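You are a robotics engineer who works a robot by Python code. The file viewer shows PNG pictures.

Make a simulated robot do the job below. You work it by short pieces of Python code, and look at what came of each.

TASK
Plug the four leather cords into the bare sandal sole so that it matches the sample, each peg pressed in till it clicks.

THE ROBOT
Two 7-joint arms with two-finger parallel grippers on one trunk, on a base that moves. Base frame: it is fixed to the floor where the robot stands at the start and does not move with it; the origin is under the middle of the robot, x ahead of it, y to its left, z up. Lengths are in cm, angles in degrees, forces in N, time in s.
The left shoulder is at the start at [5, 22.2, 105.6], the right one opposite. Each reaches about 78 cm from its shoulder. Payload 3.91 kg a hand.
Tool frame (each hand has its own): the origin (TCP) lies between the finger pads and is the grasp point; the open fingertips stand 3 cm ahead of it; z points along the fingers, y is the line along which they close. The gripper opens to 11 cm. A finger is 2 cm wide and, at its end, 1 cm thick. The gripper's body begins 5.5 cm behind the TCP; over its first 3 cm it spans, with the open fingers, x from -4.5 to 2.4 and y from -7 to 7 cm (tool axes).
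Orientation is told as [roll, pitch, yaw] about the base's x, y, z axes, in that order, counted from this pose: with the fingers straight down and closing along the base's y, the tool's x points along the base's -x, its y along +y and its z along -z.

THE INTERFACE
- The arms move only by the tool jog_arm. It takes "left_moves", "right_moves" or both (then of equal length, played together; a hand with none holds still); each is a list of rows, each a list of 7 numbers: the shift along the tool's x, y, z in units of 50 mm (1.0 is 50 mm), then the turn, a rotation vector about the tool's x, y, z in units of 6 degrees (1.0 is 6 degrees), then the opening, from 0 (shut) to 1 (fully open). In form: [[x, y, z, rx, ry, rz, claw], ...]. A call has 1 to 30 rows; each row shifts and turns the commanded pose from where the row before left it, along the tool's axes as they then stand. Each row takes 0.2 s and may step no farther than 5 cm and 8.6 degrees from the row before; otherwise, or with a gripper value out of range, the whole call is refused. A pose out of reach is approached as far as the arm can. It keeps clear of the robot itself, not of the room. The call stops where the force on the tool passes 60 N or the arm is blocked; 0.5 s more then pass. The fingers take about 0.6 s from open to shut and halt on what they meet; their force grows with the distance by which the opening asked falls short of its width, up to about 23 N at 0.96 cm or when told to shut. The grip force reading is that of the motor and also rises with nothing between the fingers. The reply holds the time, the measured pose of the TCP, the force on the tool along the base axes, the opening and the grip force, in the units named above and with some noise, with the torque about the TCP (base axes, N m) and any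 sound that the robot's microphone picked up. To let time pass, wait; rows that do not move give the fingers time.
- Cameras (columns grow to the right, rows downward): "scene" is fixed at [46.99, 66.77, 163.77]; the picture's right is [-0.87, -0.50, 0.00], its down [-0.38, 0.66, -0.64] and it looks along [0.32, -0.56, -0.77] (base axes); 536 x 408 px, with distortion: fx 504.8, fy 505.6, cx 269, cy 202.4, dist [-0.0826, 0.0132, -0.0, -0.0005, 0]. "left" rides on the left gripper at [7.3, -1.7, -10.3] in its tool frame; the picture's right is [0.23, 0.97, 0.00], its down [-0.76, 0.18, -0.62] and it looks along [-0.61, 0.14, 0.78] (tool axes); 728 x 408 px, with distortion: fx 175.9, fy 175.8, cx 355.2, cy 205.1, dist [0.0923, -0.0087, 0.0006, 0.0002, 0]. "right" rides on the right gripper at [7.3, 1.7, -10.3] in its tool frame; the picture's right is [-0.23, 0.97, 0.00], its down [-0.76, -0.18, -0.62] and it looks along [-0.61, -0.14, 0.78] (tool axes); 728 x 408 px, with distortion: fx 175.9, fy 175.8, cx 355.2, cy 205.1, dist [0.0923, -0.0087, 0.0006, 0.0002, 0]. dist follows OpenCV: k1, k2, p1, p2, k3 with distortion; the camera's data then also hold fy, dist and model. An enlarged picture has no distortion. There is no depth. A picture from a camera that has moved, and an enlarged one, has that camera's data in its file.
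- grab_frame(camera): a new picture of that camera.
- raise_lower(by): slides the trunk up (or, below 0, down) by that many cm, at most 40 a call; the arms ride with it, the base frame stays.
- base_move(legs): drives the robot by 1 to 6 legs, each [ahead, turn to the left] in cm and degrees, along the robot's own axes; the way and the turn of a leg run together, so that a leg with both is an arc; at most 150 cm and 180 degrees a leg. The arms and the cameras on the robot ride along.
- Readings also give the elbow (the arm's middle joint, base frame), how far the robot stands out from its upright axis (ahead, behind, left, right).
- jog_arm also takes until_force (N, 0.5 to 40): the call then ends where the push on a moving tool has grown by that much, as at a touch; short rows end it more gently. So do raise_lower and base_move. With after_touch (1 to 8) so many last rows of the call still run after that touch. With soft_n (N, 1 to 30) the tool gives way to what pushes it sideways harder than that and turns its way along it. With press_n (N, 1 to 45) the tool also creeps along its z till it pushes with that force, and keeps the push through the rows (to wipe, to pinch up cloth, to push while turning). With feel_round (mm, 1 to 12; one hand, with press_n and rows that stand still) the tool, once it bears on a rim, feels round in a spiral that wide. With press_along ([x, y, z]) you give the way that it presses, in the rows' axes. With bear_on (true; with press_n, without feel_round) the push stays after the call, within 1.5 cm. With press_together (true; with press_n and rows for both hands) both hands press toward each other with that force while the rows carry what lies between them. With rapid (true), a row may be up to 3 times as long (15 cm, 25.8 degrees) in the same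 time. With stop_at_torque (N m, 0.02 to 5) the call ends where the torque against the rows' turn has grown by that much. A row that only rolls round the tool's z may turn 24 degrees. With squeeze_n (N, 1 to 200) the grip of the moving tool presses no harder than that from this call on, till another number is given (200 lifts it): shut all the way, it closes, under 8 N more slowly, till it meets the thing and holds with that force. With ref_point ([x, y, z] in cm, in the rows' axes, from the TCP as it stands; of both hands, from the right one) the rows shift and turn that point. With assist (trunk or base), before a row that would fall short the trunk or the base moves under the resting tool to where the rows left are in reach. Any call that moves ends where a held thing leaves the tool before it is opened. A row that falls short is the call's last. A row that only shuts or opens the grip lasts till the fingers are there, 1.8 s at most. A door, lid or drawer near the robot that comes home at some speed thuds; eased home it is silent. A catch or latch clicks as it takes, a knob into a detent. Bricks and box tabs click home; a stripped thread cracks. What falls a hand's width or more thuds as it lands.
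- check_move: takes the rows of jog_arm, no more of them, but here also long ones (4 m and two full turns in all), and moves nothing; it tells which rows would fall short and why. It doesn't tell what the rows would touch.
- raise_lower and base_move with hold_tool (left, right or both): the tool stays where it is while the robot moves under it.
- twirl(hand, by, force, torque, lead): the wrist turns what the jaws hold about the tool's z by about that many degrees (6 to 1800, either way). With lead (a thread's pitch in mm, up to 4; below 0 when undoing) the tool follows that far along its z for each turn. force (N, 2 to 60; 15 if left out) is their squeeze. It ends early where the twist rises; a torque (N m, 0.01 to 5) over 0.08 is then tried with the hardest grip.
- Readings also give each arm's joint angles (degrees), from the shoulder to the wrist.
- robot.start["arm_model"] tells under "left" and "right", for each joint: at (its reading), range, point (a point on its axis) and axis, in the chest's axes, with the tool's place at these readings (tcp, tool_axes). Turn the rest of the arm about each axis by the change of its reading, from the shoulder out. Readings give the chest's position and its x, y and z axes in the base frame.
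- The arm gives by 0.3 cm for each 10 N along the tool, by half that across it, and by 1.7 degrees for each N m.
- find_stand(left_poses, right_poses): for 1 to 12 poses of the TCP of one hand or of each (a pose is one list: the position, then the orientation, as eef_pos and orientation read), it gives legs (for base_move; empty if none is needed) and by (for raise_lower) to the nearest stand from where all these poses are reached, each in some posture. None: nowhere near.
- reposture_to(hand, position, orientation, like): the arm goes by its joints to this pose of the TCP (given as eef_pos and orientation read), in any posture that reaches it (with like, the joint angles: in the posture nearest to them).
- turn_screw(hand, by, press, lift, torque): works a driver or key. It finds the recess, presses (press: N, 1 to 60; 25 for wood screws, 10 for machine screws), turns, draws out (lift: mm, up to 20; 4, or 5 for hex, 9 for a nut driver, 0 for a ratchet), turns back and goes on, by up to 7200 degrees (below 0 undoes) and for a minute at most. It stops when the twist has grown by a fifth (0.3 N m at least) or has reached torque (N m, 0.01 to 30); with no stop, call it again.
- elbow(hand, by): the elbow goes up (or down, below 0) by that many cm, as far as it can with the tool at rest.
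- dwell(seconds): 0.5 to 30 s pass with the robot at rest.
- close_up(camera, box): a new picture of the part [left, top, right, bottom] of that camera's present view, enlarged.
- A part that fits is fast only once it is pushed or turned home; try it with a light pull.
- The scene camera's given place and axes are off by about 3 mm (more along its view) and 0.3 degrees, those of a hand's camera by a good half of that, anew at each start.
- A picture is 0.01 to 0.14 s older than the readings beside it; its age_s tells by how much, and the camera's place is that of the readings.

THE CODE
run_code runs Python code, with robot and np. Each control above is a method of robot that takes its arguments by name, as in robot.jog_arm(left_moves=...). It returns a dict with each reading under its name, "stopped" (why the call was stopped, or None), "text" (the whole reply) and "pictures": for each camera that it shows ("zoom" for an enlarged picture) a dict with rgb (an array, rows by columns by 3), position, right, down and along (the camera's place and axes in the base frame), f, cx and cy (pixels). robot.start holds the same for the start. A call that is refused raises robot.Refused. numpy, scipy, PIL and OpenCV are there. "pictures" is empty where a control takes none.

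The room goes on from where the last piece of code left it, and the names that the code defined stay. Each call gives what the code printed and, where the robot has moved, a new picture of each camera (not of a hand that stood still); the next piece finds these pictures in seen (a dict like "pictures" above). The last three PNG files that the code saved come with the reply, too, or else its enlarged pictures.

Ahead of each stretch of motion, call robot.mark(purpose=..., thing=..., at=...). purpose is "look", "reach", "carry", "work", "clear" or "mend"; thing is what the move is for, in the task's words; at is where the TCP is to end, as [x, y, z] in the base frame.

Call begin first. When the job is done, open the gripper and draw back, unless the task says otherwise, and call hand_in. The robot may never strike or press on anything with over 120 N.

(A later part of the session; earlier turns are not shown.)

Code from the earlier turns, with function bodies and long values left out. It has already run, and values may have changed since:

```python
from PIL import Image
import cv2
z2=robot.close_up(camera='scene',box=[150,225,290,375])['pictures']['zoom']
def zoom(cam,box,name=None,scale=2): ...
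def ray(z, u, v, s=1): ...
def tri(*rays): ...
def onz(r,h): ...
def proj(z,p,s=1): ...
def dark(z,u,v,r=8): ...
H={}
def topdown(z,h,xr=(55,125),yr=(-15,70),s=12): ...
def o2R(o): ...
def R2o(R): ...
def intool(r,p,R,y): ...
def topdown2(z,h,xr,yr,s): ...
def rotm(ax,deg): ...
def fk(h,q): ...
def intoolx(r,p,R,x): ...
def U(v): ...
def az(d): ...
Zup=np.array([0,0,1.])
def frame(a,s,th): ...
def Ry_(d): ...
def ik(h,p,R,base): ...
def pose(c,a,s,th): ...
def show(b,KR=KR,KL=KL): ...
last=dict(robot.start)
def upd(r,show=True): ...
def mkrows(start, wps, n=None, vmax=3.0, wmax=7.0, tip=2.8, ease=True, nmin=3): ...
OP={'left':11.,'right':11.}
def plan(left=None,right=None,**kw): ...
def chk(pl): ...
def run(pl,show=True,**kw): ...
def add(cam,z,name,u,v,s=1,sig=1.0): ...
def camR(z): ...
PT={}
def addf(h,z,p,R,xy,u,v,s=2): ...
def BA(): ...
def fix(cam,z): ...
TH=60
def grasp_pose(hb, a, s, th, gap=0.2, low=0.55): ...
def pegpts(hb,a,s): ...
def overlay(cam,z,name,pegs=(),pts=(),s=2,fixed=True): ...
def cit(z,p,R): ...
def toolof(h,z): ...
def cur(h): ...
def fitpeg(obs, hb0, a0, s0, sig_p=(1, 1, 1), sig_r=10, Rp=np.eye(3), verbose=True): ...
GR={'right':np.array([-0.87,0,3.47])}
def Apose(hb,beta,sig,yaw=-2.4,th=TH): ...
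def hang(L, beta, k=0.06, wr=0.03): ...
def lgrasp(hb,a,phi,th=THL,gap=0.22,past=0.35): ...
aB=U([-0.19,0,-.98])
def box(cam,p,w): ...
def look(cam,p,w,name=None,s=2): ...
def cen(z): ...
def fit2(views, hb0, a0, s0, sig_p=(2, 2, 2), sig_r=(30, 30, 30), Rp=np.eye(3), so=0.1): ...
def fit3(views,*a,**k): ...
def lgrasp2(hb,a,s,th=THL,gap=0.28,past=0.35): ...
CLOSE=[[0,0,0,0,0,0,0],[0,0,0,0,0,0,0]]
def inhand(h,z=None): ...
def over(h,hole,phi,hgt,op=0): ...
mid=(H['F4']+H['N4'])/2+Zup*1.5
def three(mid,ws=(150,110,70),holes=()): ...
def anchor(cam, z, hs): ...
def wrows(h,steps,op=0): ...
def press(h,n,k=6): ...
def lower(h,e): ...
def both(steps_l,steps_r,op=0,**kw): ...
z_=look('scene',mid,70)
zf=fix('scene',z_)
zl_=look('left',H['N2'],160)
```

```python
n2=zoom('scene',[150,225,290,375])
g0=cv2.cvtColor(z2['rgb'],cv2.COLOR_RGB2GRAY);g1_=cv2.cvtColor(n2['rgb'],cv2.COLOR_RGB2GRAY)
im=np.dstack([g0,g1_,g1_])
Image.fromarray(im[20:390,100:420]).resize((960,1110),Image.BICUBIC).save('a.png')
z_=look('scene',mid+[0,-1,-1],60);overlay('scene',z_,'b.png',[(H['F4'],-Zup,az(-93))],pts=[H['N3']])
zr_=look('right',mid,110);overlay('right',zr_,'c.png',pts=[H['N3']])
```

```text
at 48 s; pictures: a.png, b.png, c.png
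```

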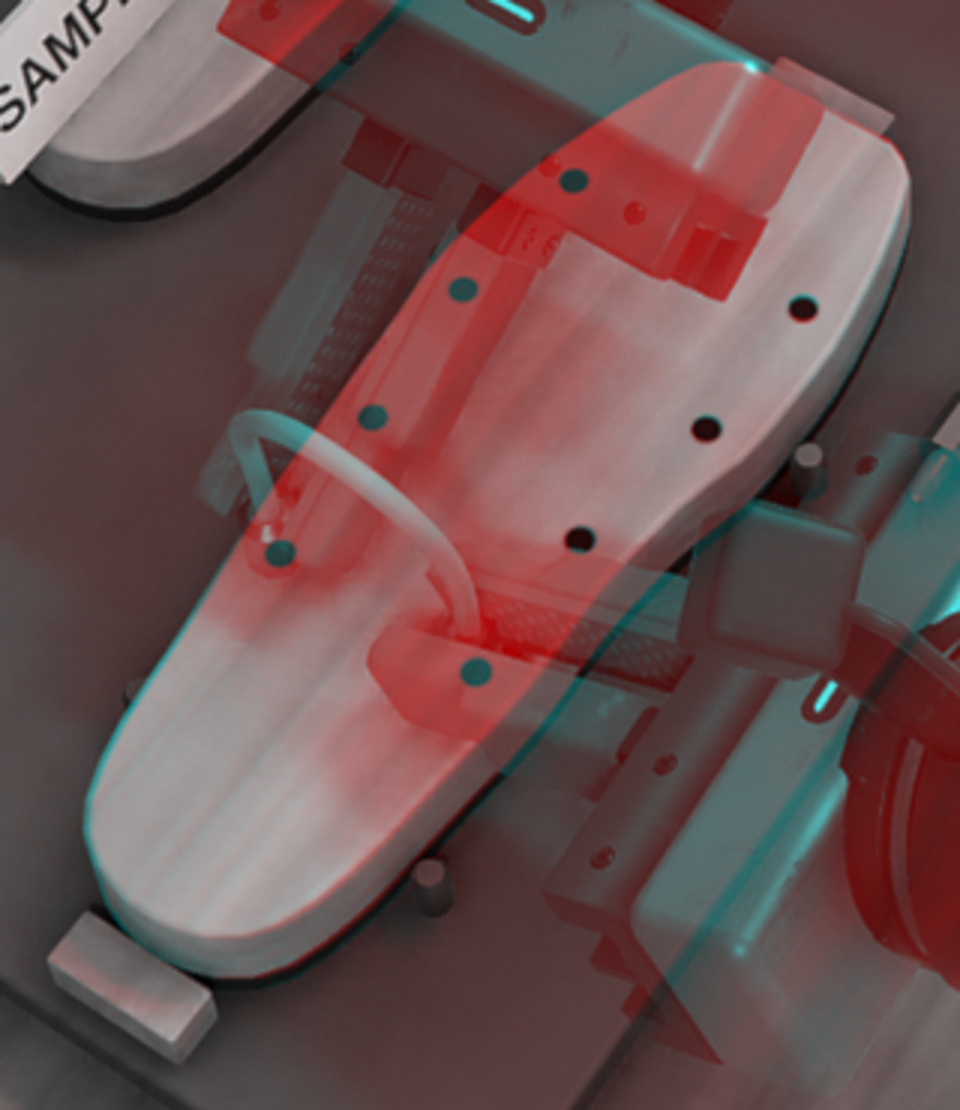

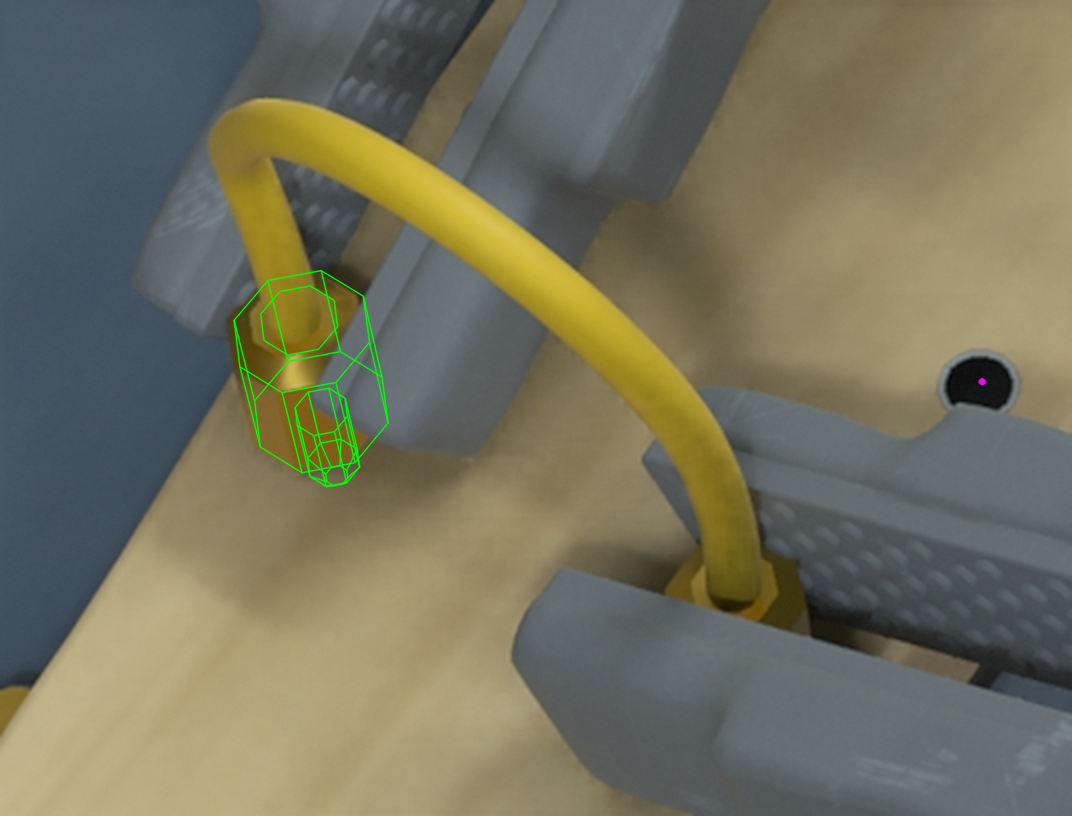

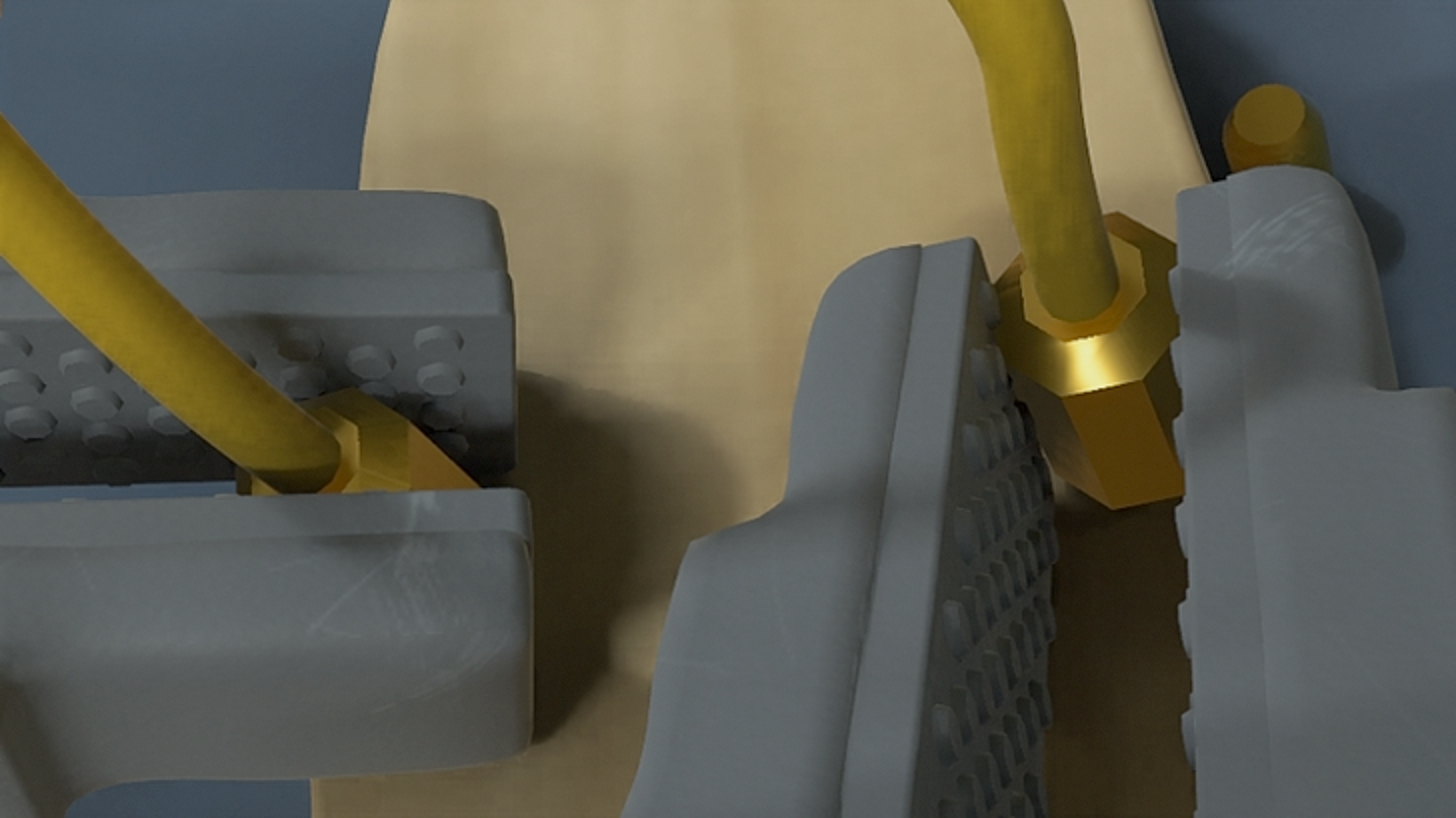

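```python
robot.mark(purpose='clear',thing='yellow leather cord',at=last['right_eef_pos'])
run({'left_moves':wrows('left',[[0,0,-.3]])+wrows('left',[[0,0,0]],2.2),'right_moves':wrows('right',[[0,0,-.3]])+wrows('right',[[0,0,0]],2.2)})
def wo(w,op): return (w[0],w[1],op)
def back(h,d,up,op):
    p,R=cur(h);return p-d*R[:,2]+Zup*up,R,op
aT=az(-92.4);hbT=PT['Tt0']-aT*1.22;hbT[2]=87.58
pg,Rg=grasp_pose(hbT,aT,Zup,TH,gap=0.12,low=0.55)
psb,Rsb=lgrasp2(np.array([66,37,96.]),aB,az(177))
pl_=plan(right=[back('right',3,.5,2.4),wo(Apose([73,21,97],50,0,-92.4),3),(pg-Rg[:,2]*3,Rg,3.2)],left=[back('left',3,.5,2.4),(psb,Rsb,4)],vmax=2.5,wmax=6);chk(pl_)
```

```text
stopped: None t 48.9
  > left joints allow a turn about the tool's z of: [140.0, -100.0]
  > right joints allow a turn about the tool's z of: [320.0, -120.0]
  left [72.23, 38.11, 91.91] [0.0, 65.0, 179.8] F [0.6, 0.5, 1.2] w 2.21 g 0.1 q [  50   11  -82   98   -7  -60 -111] el [37 60 99]
  right [78.67, 35.2, 92.19] [-0.1, 60.0, -93.4] F [-0.9, -0.3, 1.3] w 2.2 g 0.0 q [ 73  57 -98  95 -43  18 -67] el [ 66  -6 113]
19 rows: every row is in reach
at 49 s; pictures: scene, right, left
```

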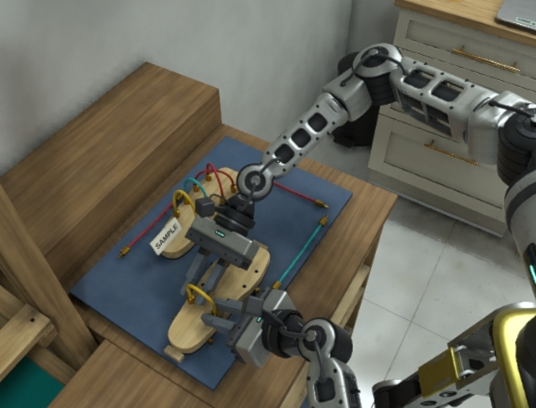

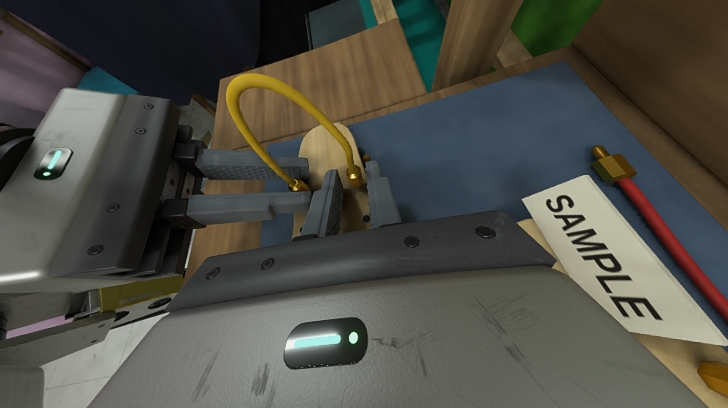

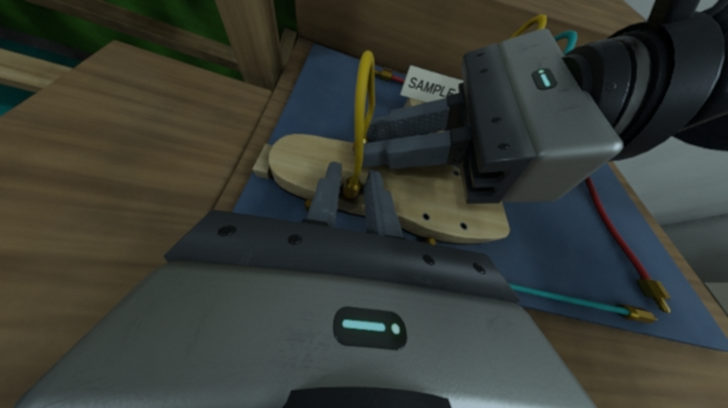

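```python
robot.mark(purpose='reach',thing='teal leather cord',at=pg.tolist())
run(pl_)
v1=look('right',hbT-aT,110);overlay('right',v1,'a.png',[(hbT,aT,Zup)])
zl_=look('left',mid+[0,-3,0],170);overlay('left',zl_,'b.png',pts=[H[k] for k in H])
z_=look('scene',mid+[0,-2,0],70);overlay('scene',z_,'c.png',[(H['F4'],-Zup,az(-93)),(H['N4'],-Zup,az(180))],pts=[H[k] for k in H])
```

```text
stopped: None t 53.2
  > left joints allow a turn about the tool's z of: [140.0, -110.0]
  > right joints allow a turn about the tool's z of: [160.0, -170.0]
  left [64.63, 37.09, 98.62] [1.4, 54.2, 178.1] F [-0.7, 0.7, -0.1] w 3.98 g 0.1 q [  56   14  -78  120   14  -81 -118] el [ 37  63 102]
  right [67.93, 13.61, 92.64] [-0.1, -30.1, -92.6] F [-0.1, -0.1, -0.1] w 3.12 g 0.2 q [ 106   51 -128  118  -90   93    5] el [ 68  -3 123]
at 53 s; pictures: scene, right, left, a.png, b.png, c.png
```

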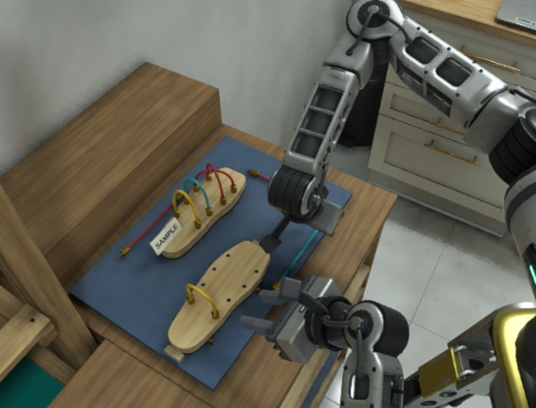

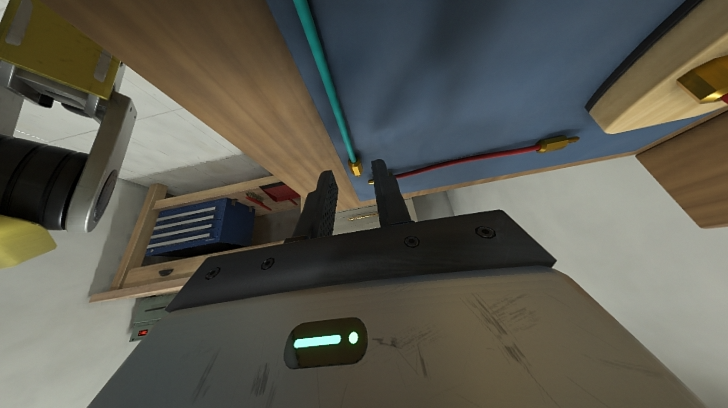

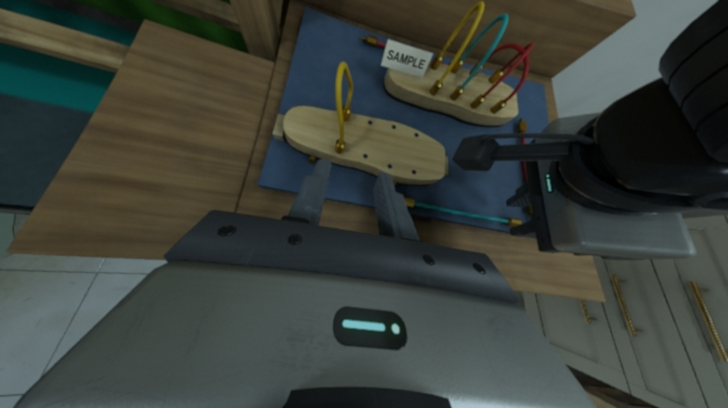

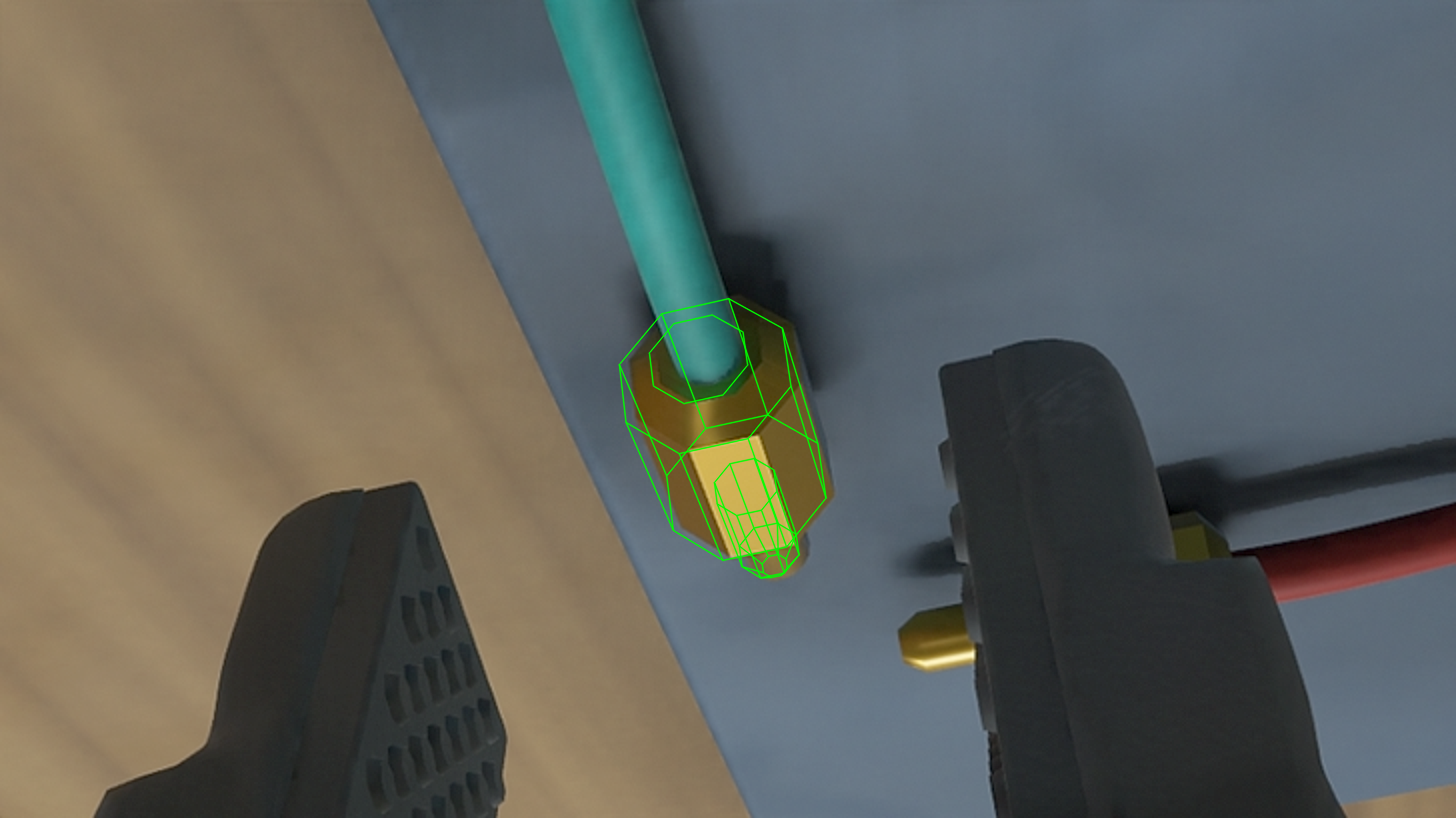

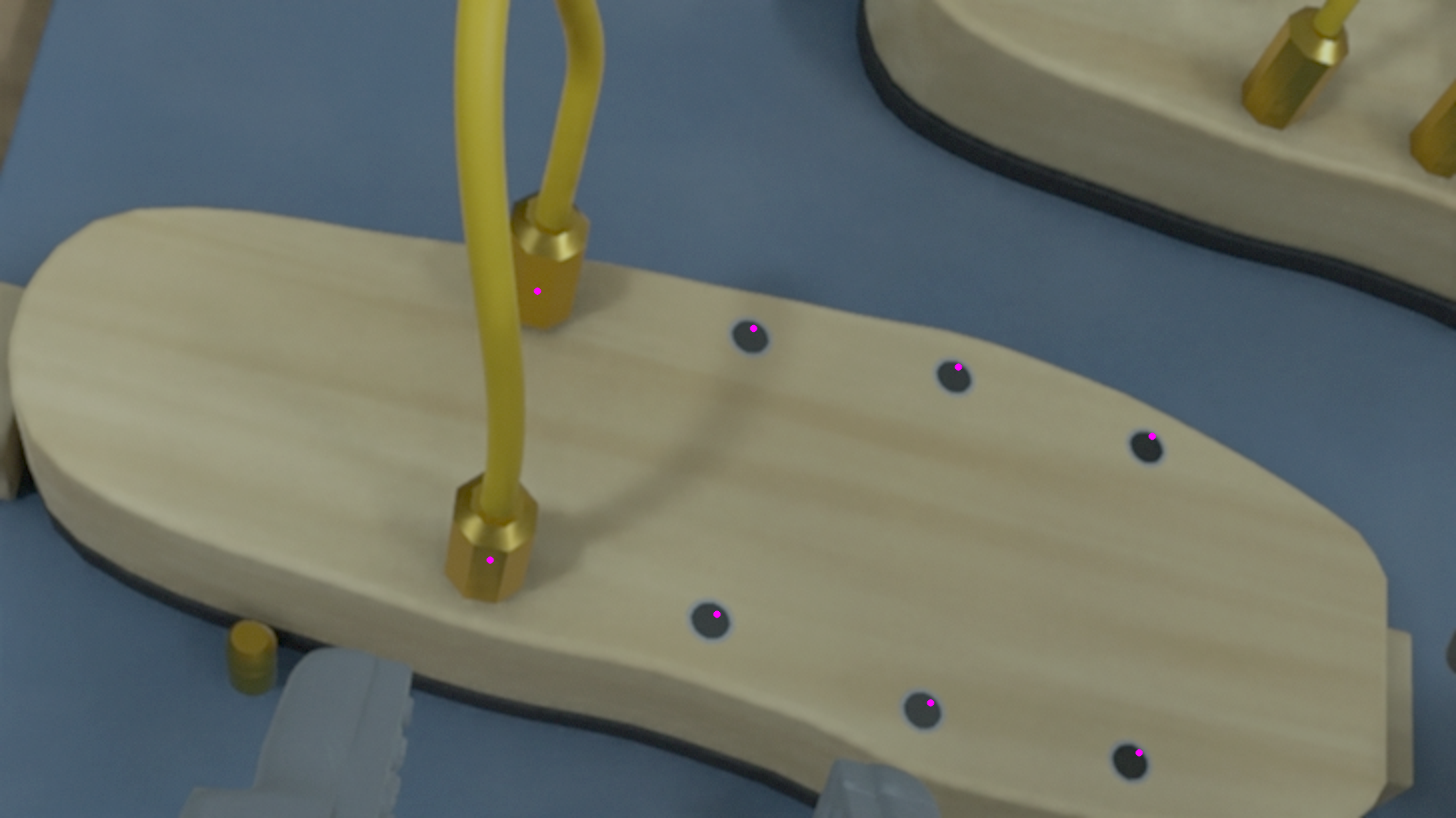

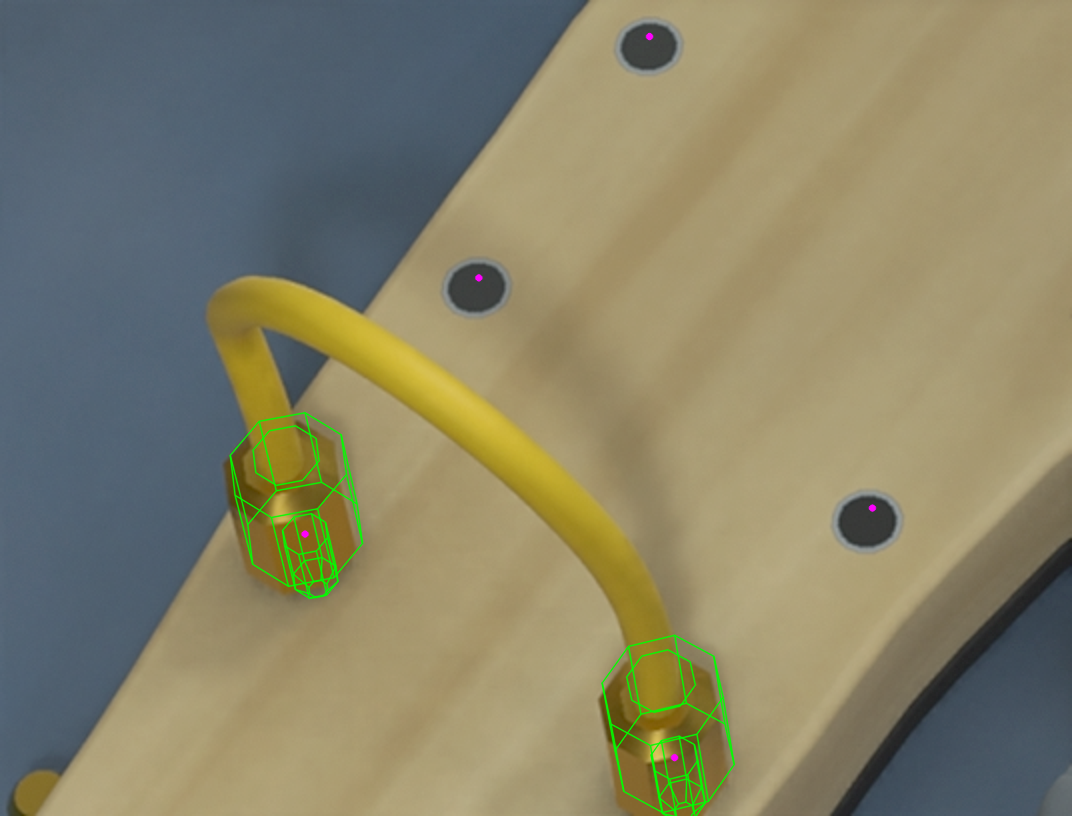

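```python
H0={k:v.copy() for k,v in H.items()}
def solepose(z,hs):
    zf=fix('scene',z);A=np.array([H0[k][:2] for k in hs]);Bm=np.array([onz(ray(zf,*uv,2),H0[k][2])[:2] for k,uv in hs.items()])
    a,b=A-A.mean(0),Bm-Bm.mean(0);t=np.arctan2((a[:,0]*b[:,1]-a[:,1]*b[:,0]).sum(),(a*b).sum());M=rotm(Zup,np.degrees(t))[:2,:2]
    for k in H: H[k]=np.r_[M@(H0[k][:2]-A.mean(0))+Bm.mean(0),H0[k][2]]
    print('sole shift',Bm.mean(0)-A.mean(0),np.degrees(t))
solepose(z_,{'F2':(649,46),'F3':(476,287),'N3':(867,521)})
hb,a,s=fit2([(fix('right',v1),{(4,0):(687,452),(4,7):(759,434),(3,0):(729,558),(3,7):(793,546)})],hbT,aT,Zup,sig_p=(.1,.1,.1),sig_r=(1,1,1))
def pick(hb,a,s,z,th=TH,op=2.4):
    pg,Rg=grasp_pose(hb,a,s,th,gap=0.15,low=0.55)
    rows=mkrows((*toolof('right',z),OP['right']),[(pg,Rg,op)],vmax=1.2)
    return run({'right_moves':rows+[[0,0,0,0,0,0,1.9/11]]+CLOSE})
pick(hb,aT,Zup,v1)
GR['right']=np.array([-0.84,0,3.5])
v1=look('right',inhand('right')[0]-aT,70);overlay('right',v1,'a.png',[inhand('right',v1)])
```

```text
sole shift [-0.06  0.13] -0.517631250829714
fit rms px 1.2 max 2.0 offs [] | hb [67.96  9.58 87.58] a [-0.05 -1.    0.  ] s az 37
stopped: None t 55.5
  > right joints allow a turn about the tool's z of: [170.0, -170.0]
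  left [64.65, 37.08, 98.6] [1.4, 54.2, 178.1] F [0.4, 0.5, 0.6] w 3.98 g 0.1 q [  56   14  -78  120   14  -81 -118] el [ 37  63 102]
  right [67.94, 11.9, 90.42] [-0.3, -30.1, -92.0] F [-0.5, -0.3, 0.0] w 1.1 g 23.3 q [ 100   55 -127  118  -96   92    4] el [ 67  -4 121]
at 56 s; pictures: scene, right, a.png
```

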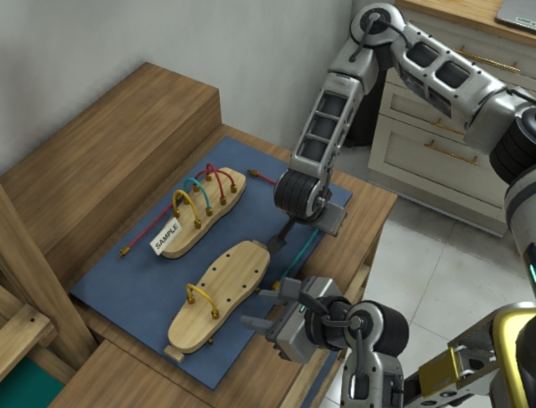

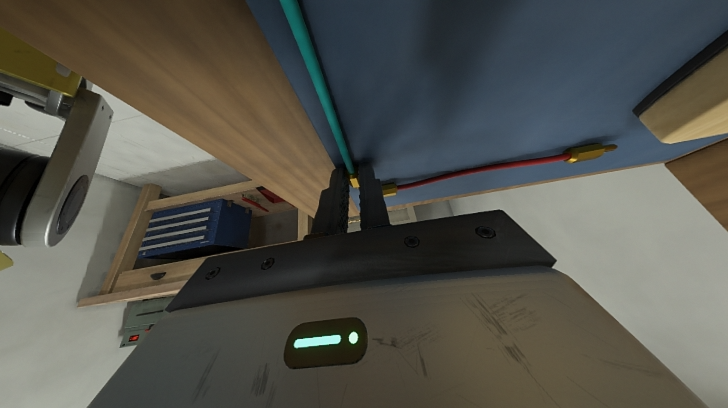

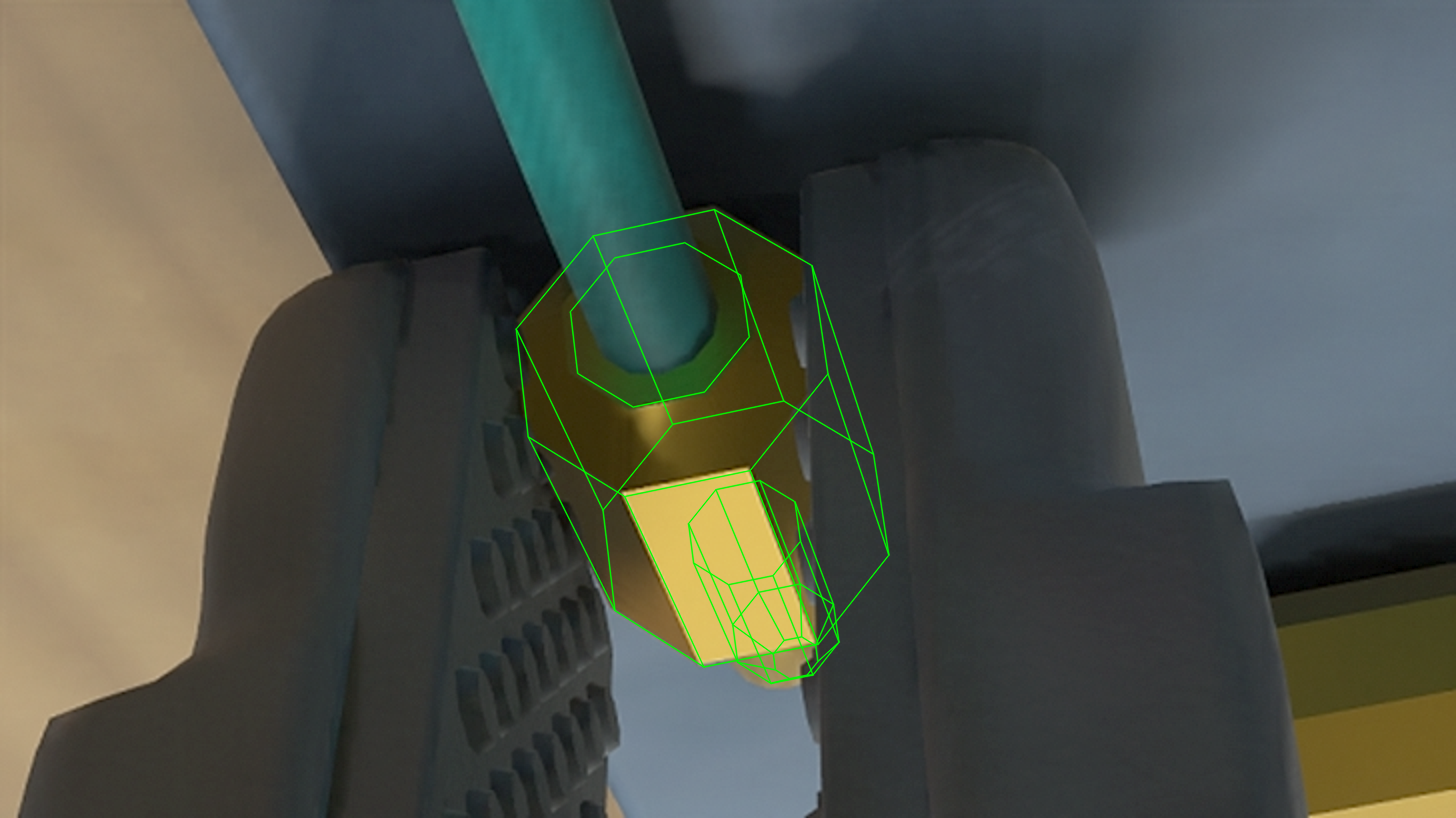

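```python
A2=Apose([81.5,31,102.5],63,104,12)
aB=U([-0.26,0,-.96]);psb,Rsb=lgrasp2(np.array([66,34.5,97.]),aB,az(177))
pl_=plan(right=[Apose([68.2,10,91],0,0,-92.4),Apose([70,11,100],15,15,-78),Apose([74,12,107],33,50,-42),Apose([79,18,106],50,90,-2),A2],left=[(psb,Rsb,4)],vmax=2.2,wmax=6);chk(pl_)
robot.mark(purpose='carry',thing='teal leather cord',at=A2[0].tolist())
run(pl_)
```

```text
28 rows: every row is in reach
stopped: None t 61.6
  > left joints allow a turn about the tool's z of: [130.0, -110.0]
  > right joints allow a turn about the tool's z of: [310.0, -90.0]
  left [64.89, 34.6, 99.99] [1.3, 49.5, 178.0] F [-0.1, 0.7, -1.1] w 3.98 g 0.0 q [  58    8  -76  117   20  -88 -119] el [ 40  61 103]
  right [80.23, 28.02, 104.59] [51.9, 55.2, -47.4] F [-0.2, 0.2, -0.5] w 1.1 g 23.3 q [ 103   76 -118  111  -28   12  -98] el [ 62 -13 119]
at 62 s; pictures: scene, right, left
```

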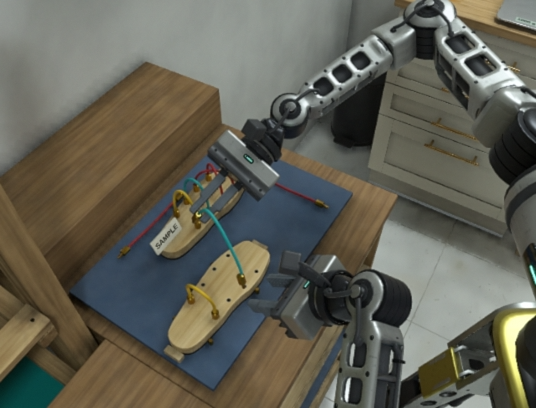

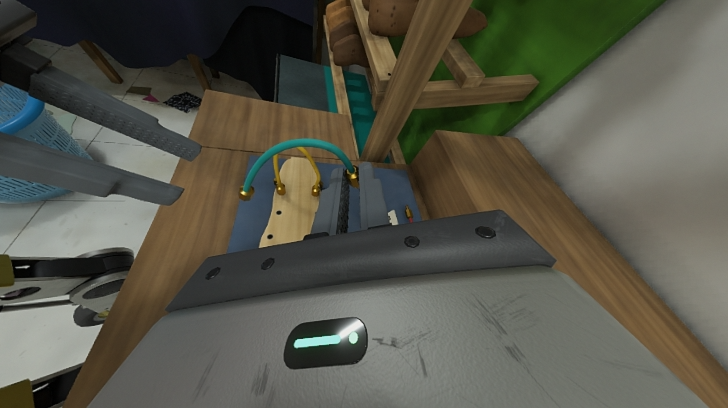

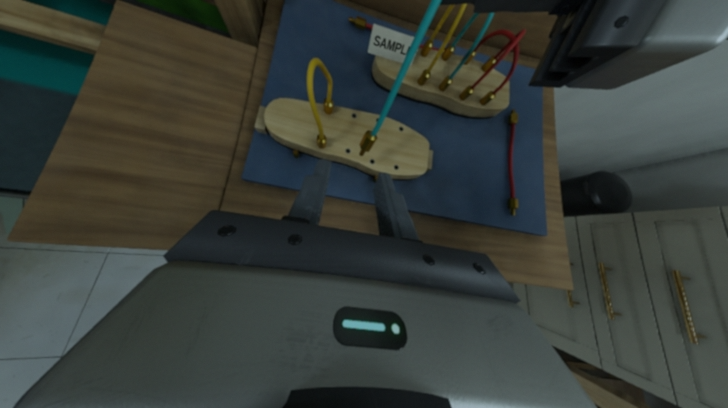

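```python
pB,e=tri(ray(fix('left',seen['left']),368,142),ray(fix('right',seen['right']),245,193),ray(fix('scene',seen['scene']),241,280));print(pB,e)
b0=look('left',pB,70)
b1=look('right',pB,70,'a.png');b2=look('scene',pB,50,'b.png');b3=look('left',pB,70,'c.png');print(cen(b0),cen(b3))
```

```text
[71.36 33.29 96.51] [0.18 0.15 0.25]
(np.float64(397.2383695808728), np.float64(209.67809304335302)) (np.float64(408.25970204156704), np.float64(231.85469928269265))
at 63 s; pictures: a.png, b.png, c.png
```

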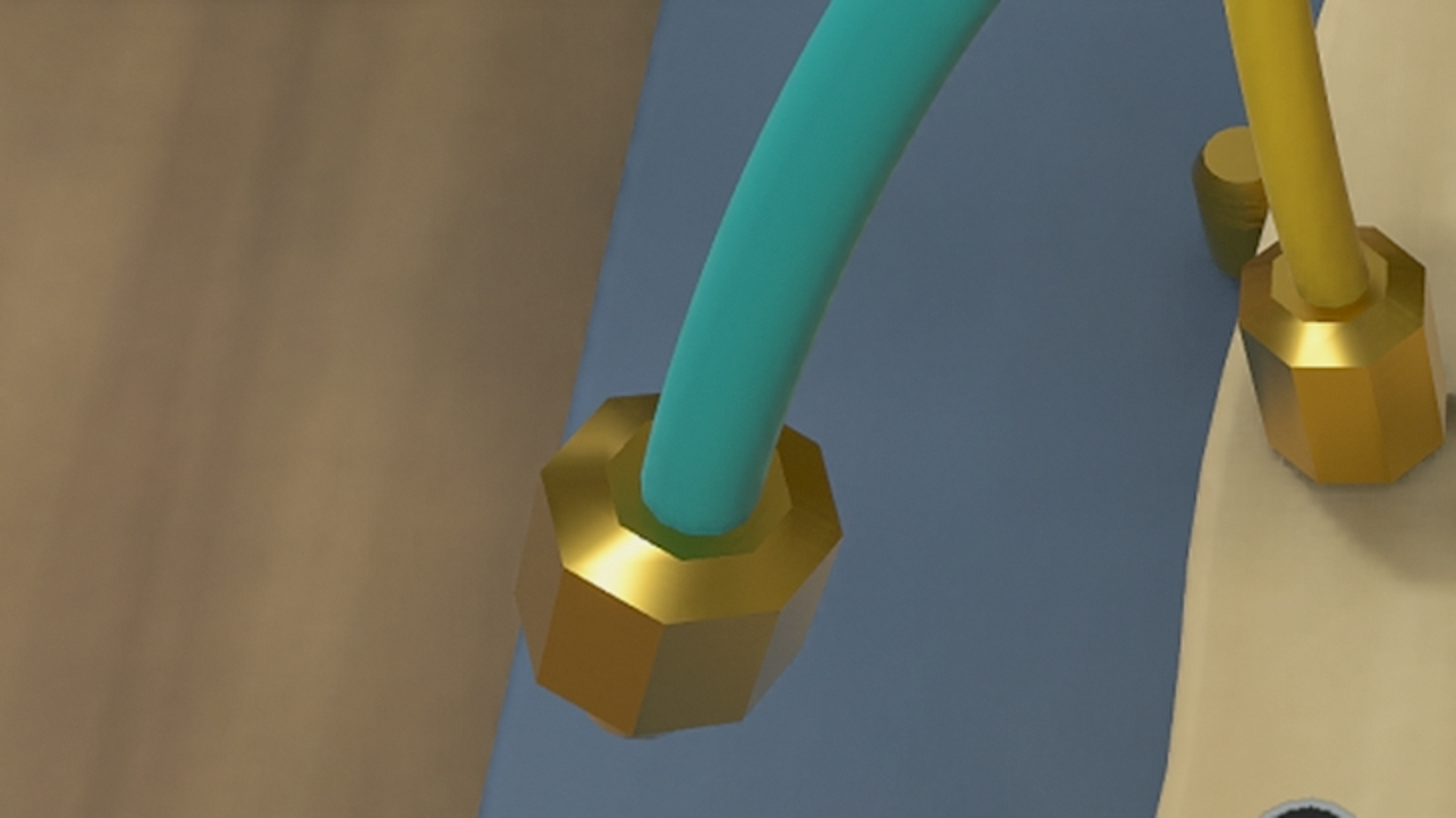

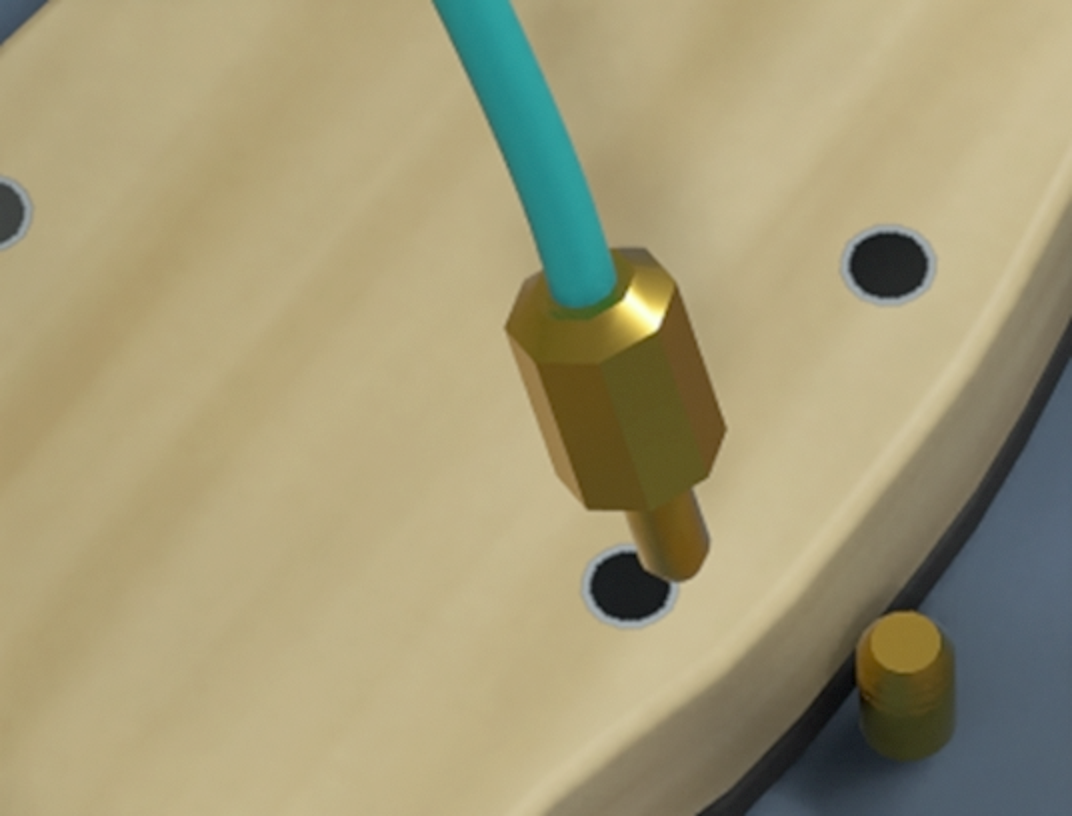

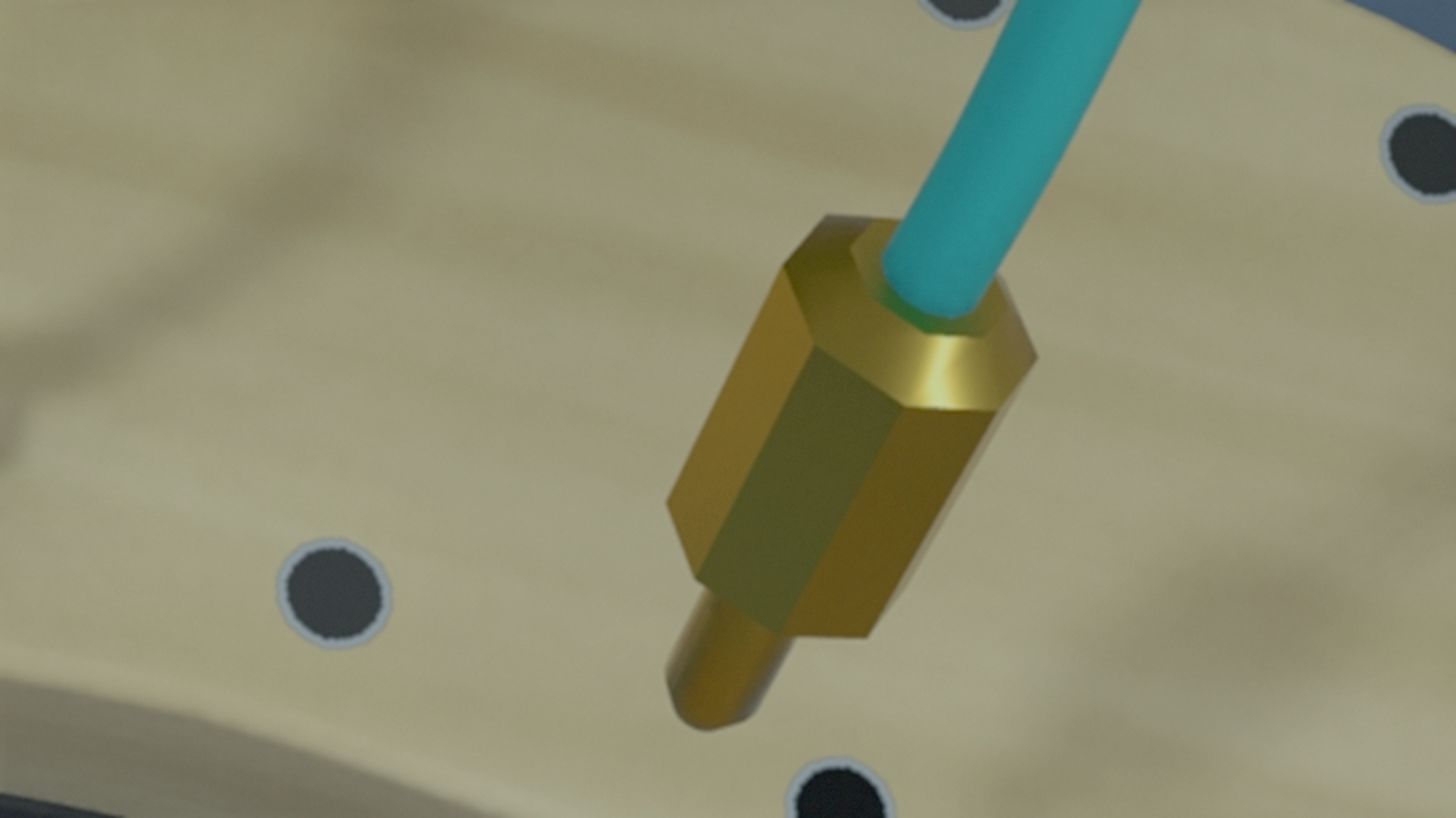

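```python
hb,a,s=fit3([(fix('left',b3),{(4,0):(816,345),(4,7):(905,405),(4,1):(783,268),(4,6):(996,410),(4,5):(1037,356),(4,2):(828,215),(3,0):(696,578),(3,7):(778,635),(3,6):(866,637),(3,1):(667,503)}),
 (fix('scene',b2),{(4,1):(537,363),(4,0):(600,364),(4,7):(657,331),(4,6):(675,285),(4,2):(506,328),(3,1):(587,509),(3,0):(651,510),(3,7):(708,477),(3,6):(726,431)}),
 (fix('right',b1),{(4,6):(565,568),(4,5):(665,624),(4,4):(780,610),(4,7):(541,470),(4,3):(843,533),(3,6):(537,682),(3,5):(632,737),(3,4):(743,720)})],pB-Zup,-Zup,az(165))
b4=look('left',pB,70);overlay('left',b4,'a.png',[(hb,a,s)],s=1);b5=look('right',pB,70);overlay('right',b5,'b.png',[(hb,a,s)],s=1);print(cen(b4))
```

```text
(0, 0) fit rms px 1.1 max 2.8 offs [-0.02  0.07 -0.07 -0.09  0.01  0.07] | hb [71.3  32.68 95.59] a [-0.32  0.11 -0.94] s az 152
(np.float64(410.2792202539837), np.float64(236.05589258270646))
at 63 s; pictures: a.png, b.png
```

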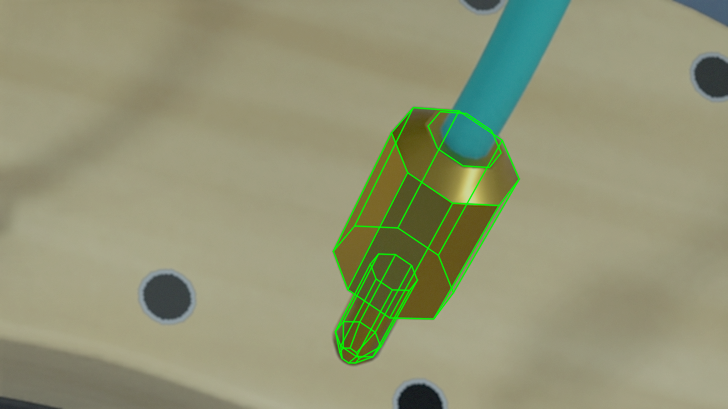

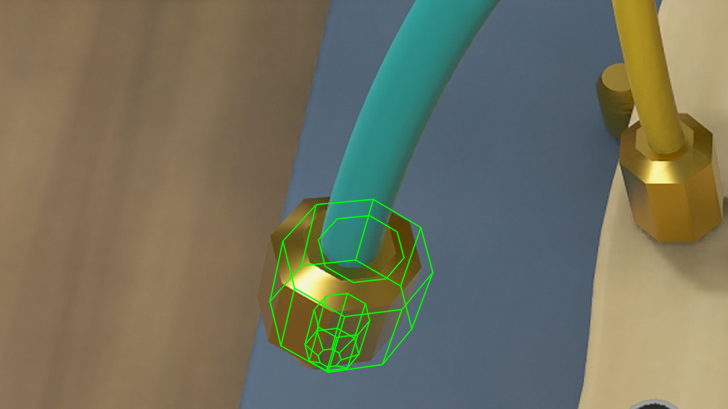

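```python
def ltake(hb,a,s,z,thing):
    pb,Rb=lgrasp2(hb,a,s);GR['left']=Rb.T@(hb-pb)
    rows=mkrows((*toolof('left',z),OP['left']),[(pb-3*Rb[:,2],Rb,3.4),(pb,Rb,2.8)],vmax=1.3,wmax=5)
    pl_={'left_moves':rows+[[0,0,0,0,0,0,2.0/11]]+CLOSE};t=robot.check_move(**pl_)['text'];print(t)
    if 'every row' not in t: return
    robot.mark(purpose='reach',thing=thing,at=pb.tolist())
    run(pl_)
ltake(hb,a,s,b4,'free peg of the teal cord')
c1=look('left',hb+Zup,70);overlay('left',c1,'a.png',[inhand('left',c1)])
c2=look('right',hb+Zup,80);overlay('right',c2,'b.png',[inhand('left',c1)],s=1)
```

```text
every row is in reach
stopped: None t 66.5
  > left joints allow a turn about the tool's z of: [180.0, -160.0]
  left [70.43, 33.26, 98.36] [3.7, 45.1, 155.2] F [0.1, 0.6, 0.1] w 1.1 g 23.3 q [  64    9  -74   99   46  -63 -150] el [ 41  62 105]
  right [80.26, 28.0, 104.57] [51.9, 55.2, -47.4] F [0.4, 0.0, 0.0] w 1.1 g 22.9 q [ 103   76 -118  111  -27   12  -98] el [ 62 -13 119]
at 67 s; pictures: scene, left, a.png, b.png
```

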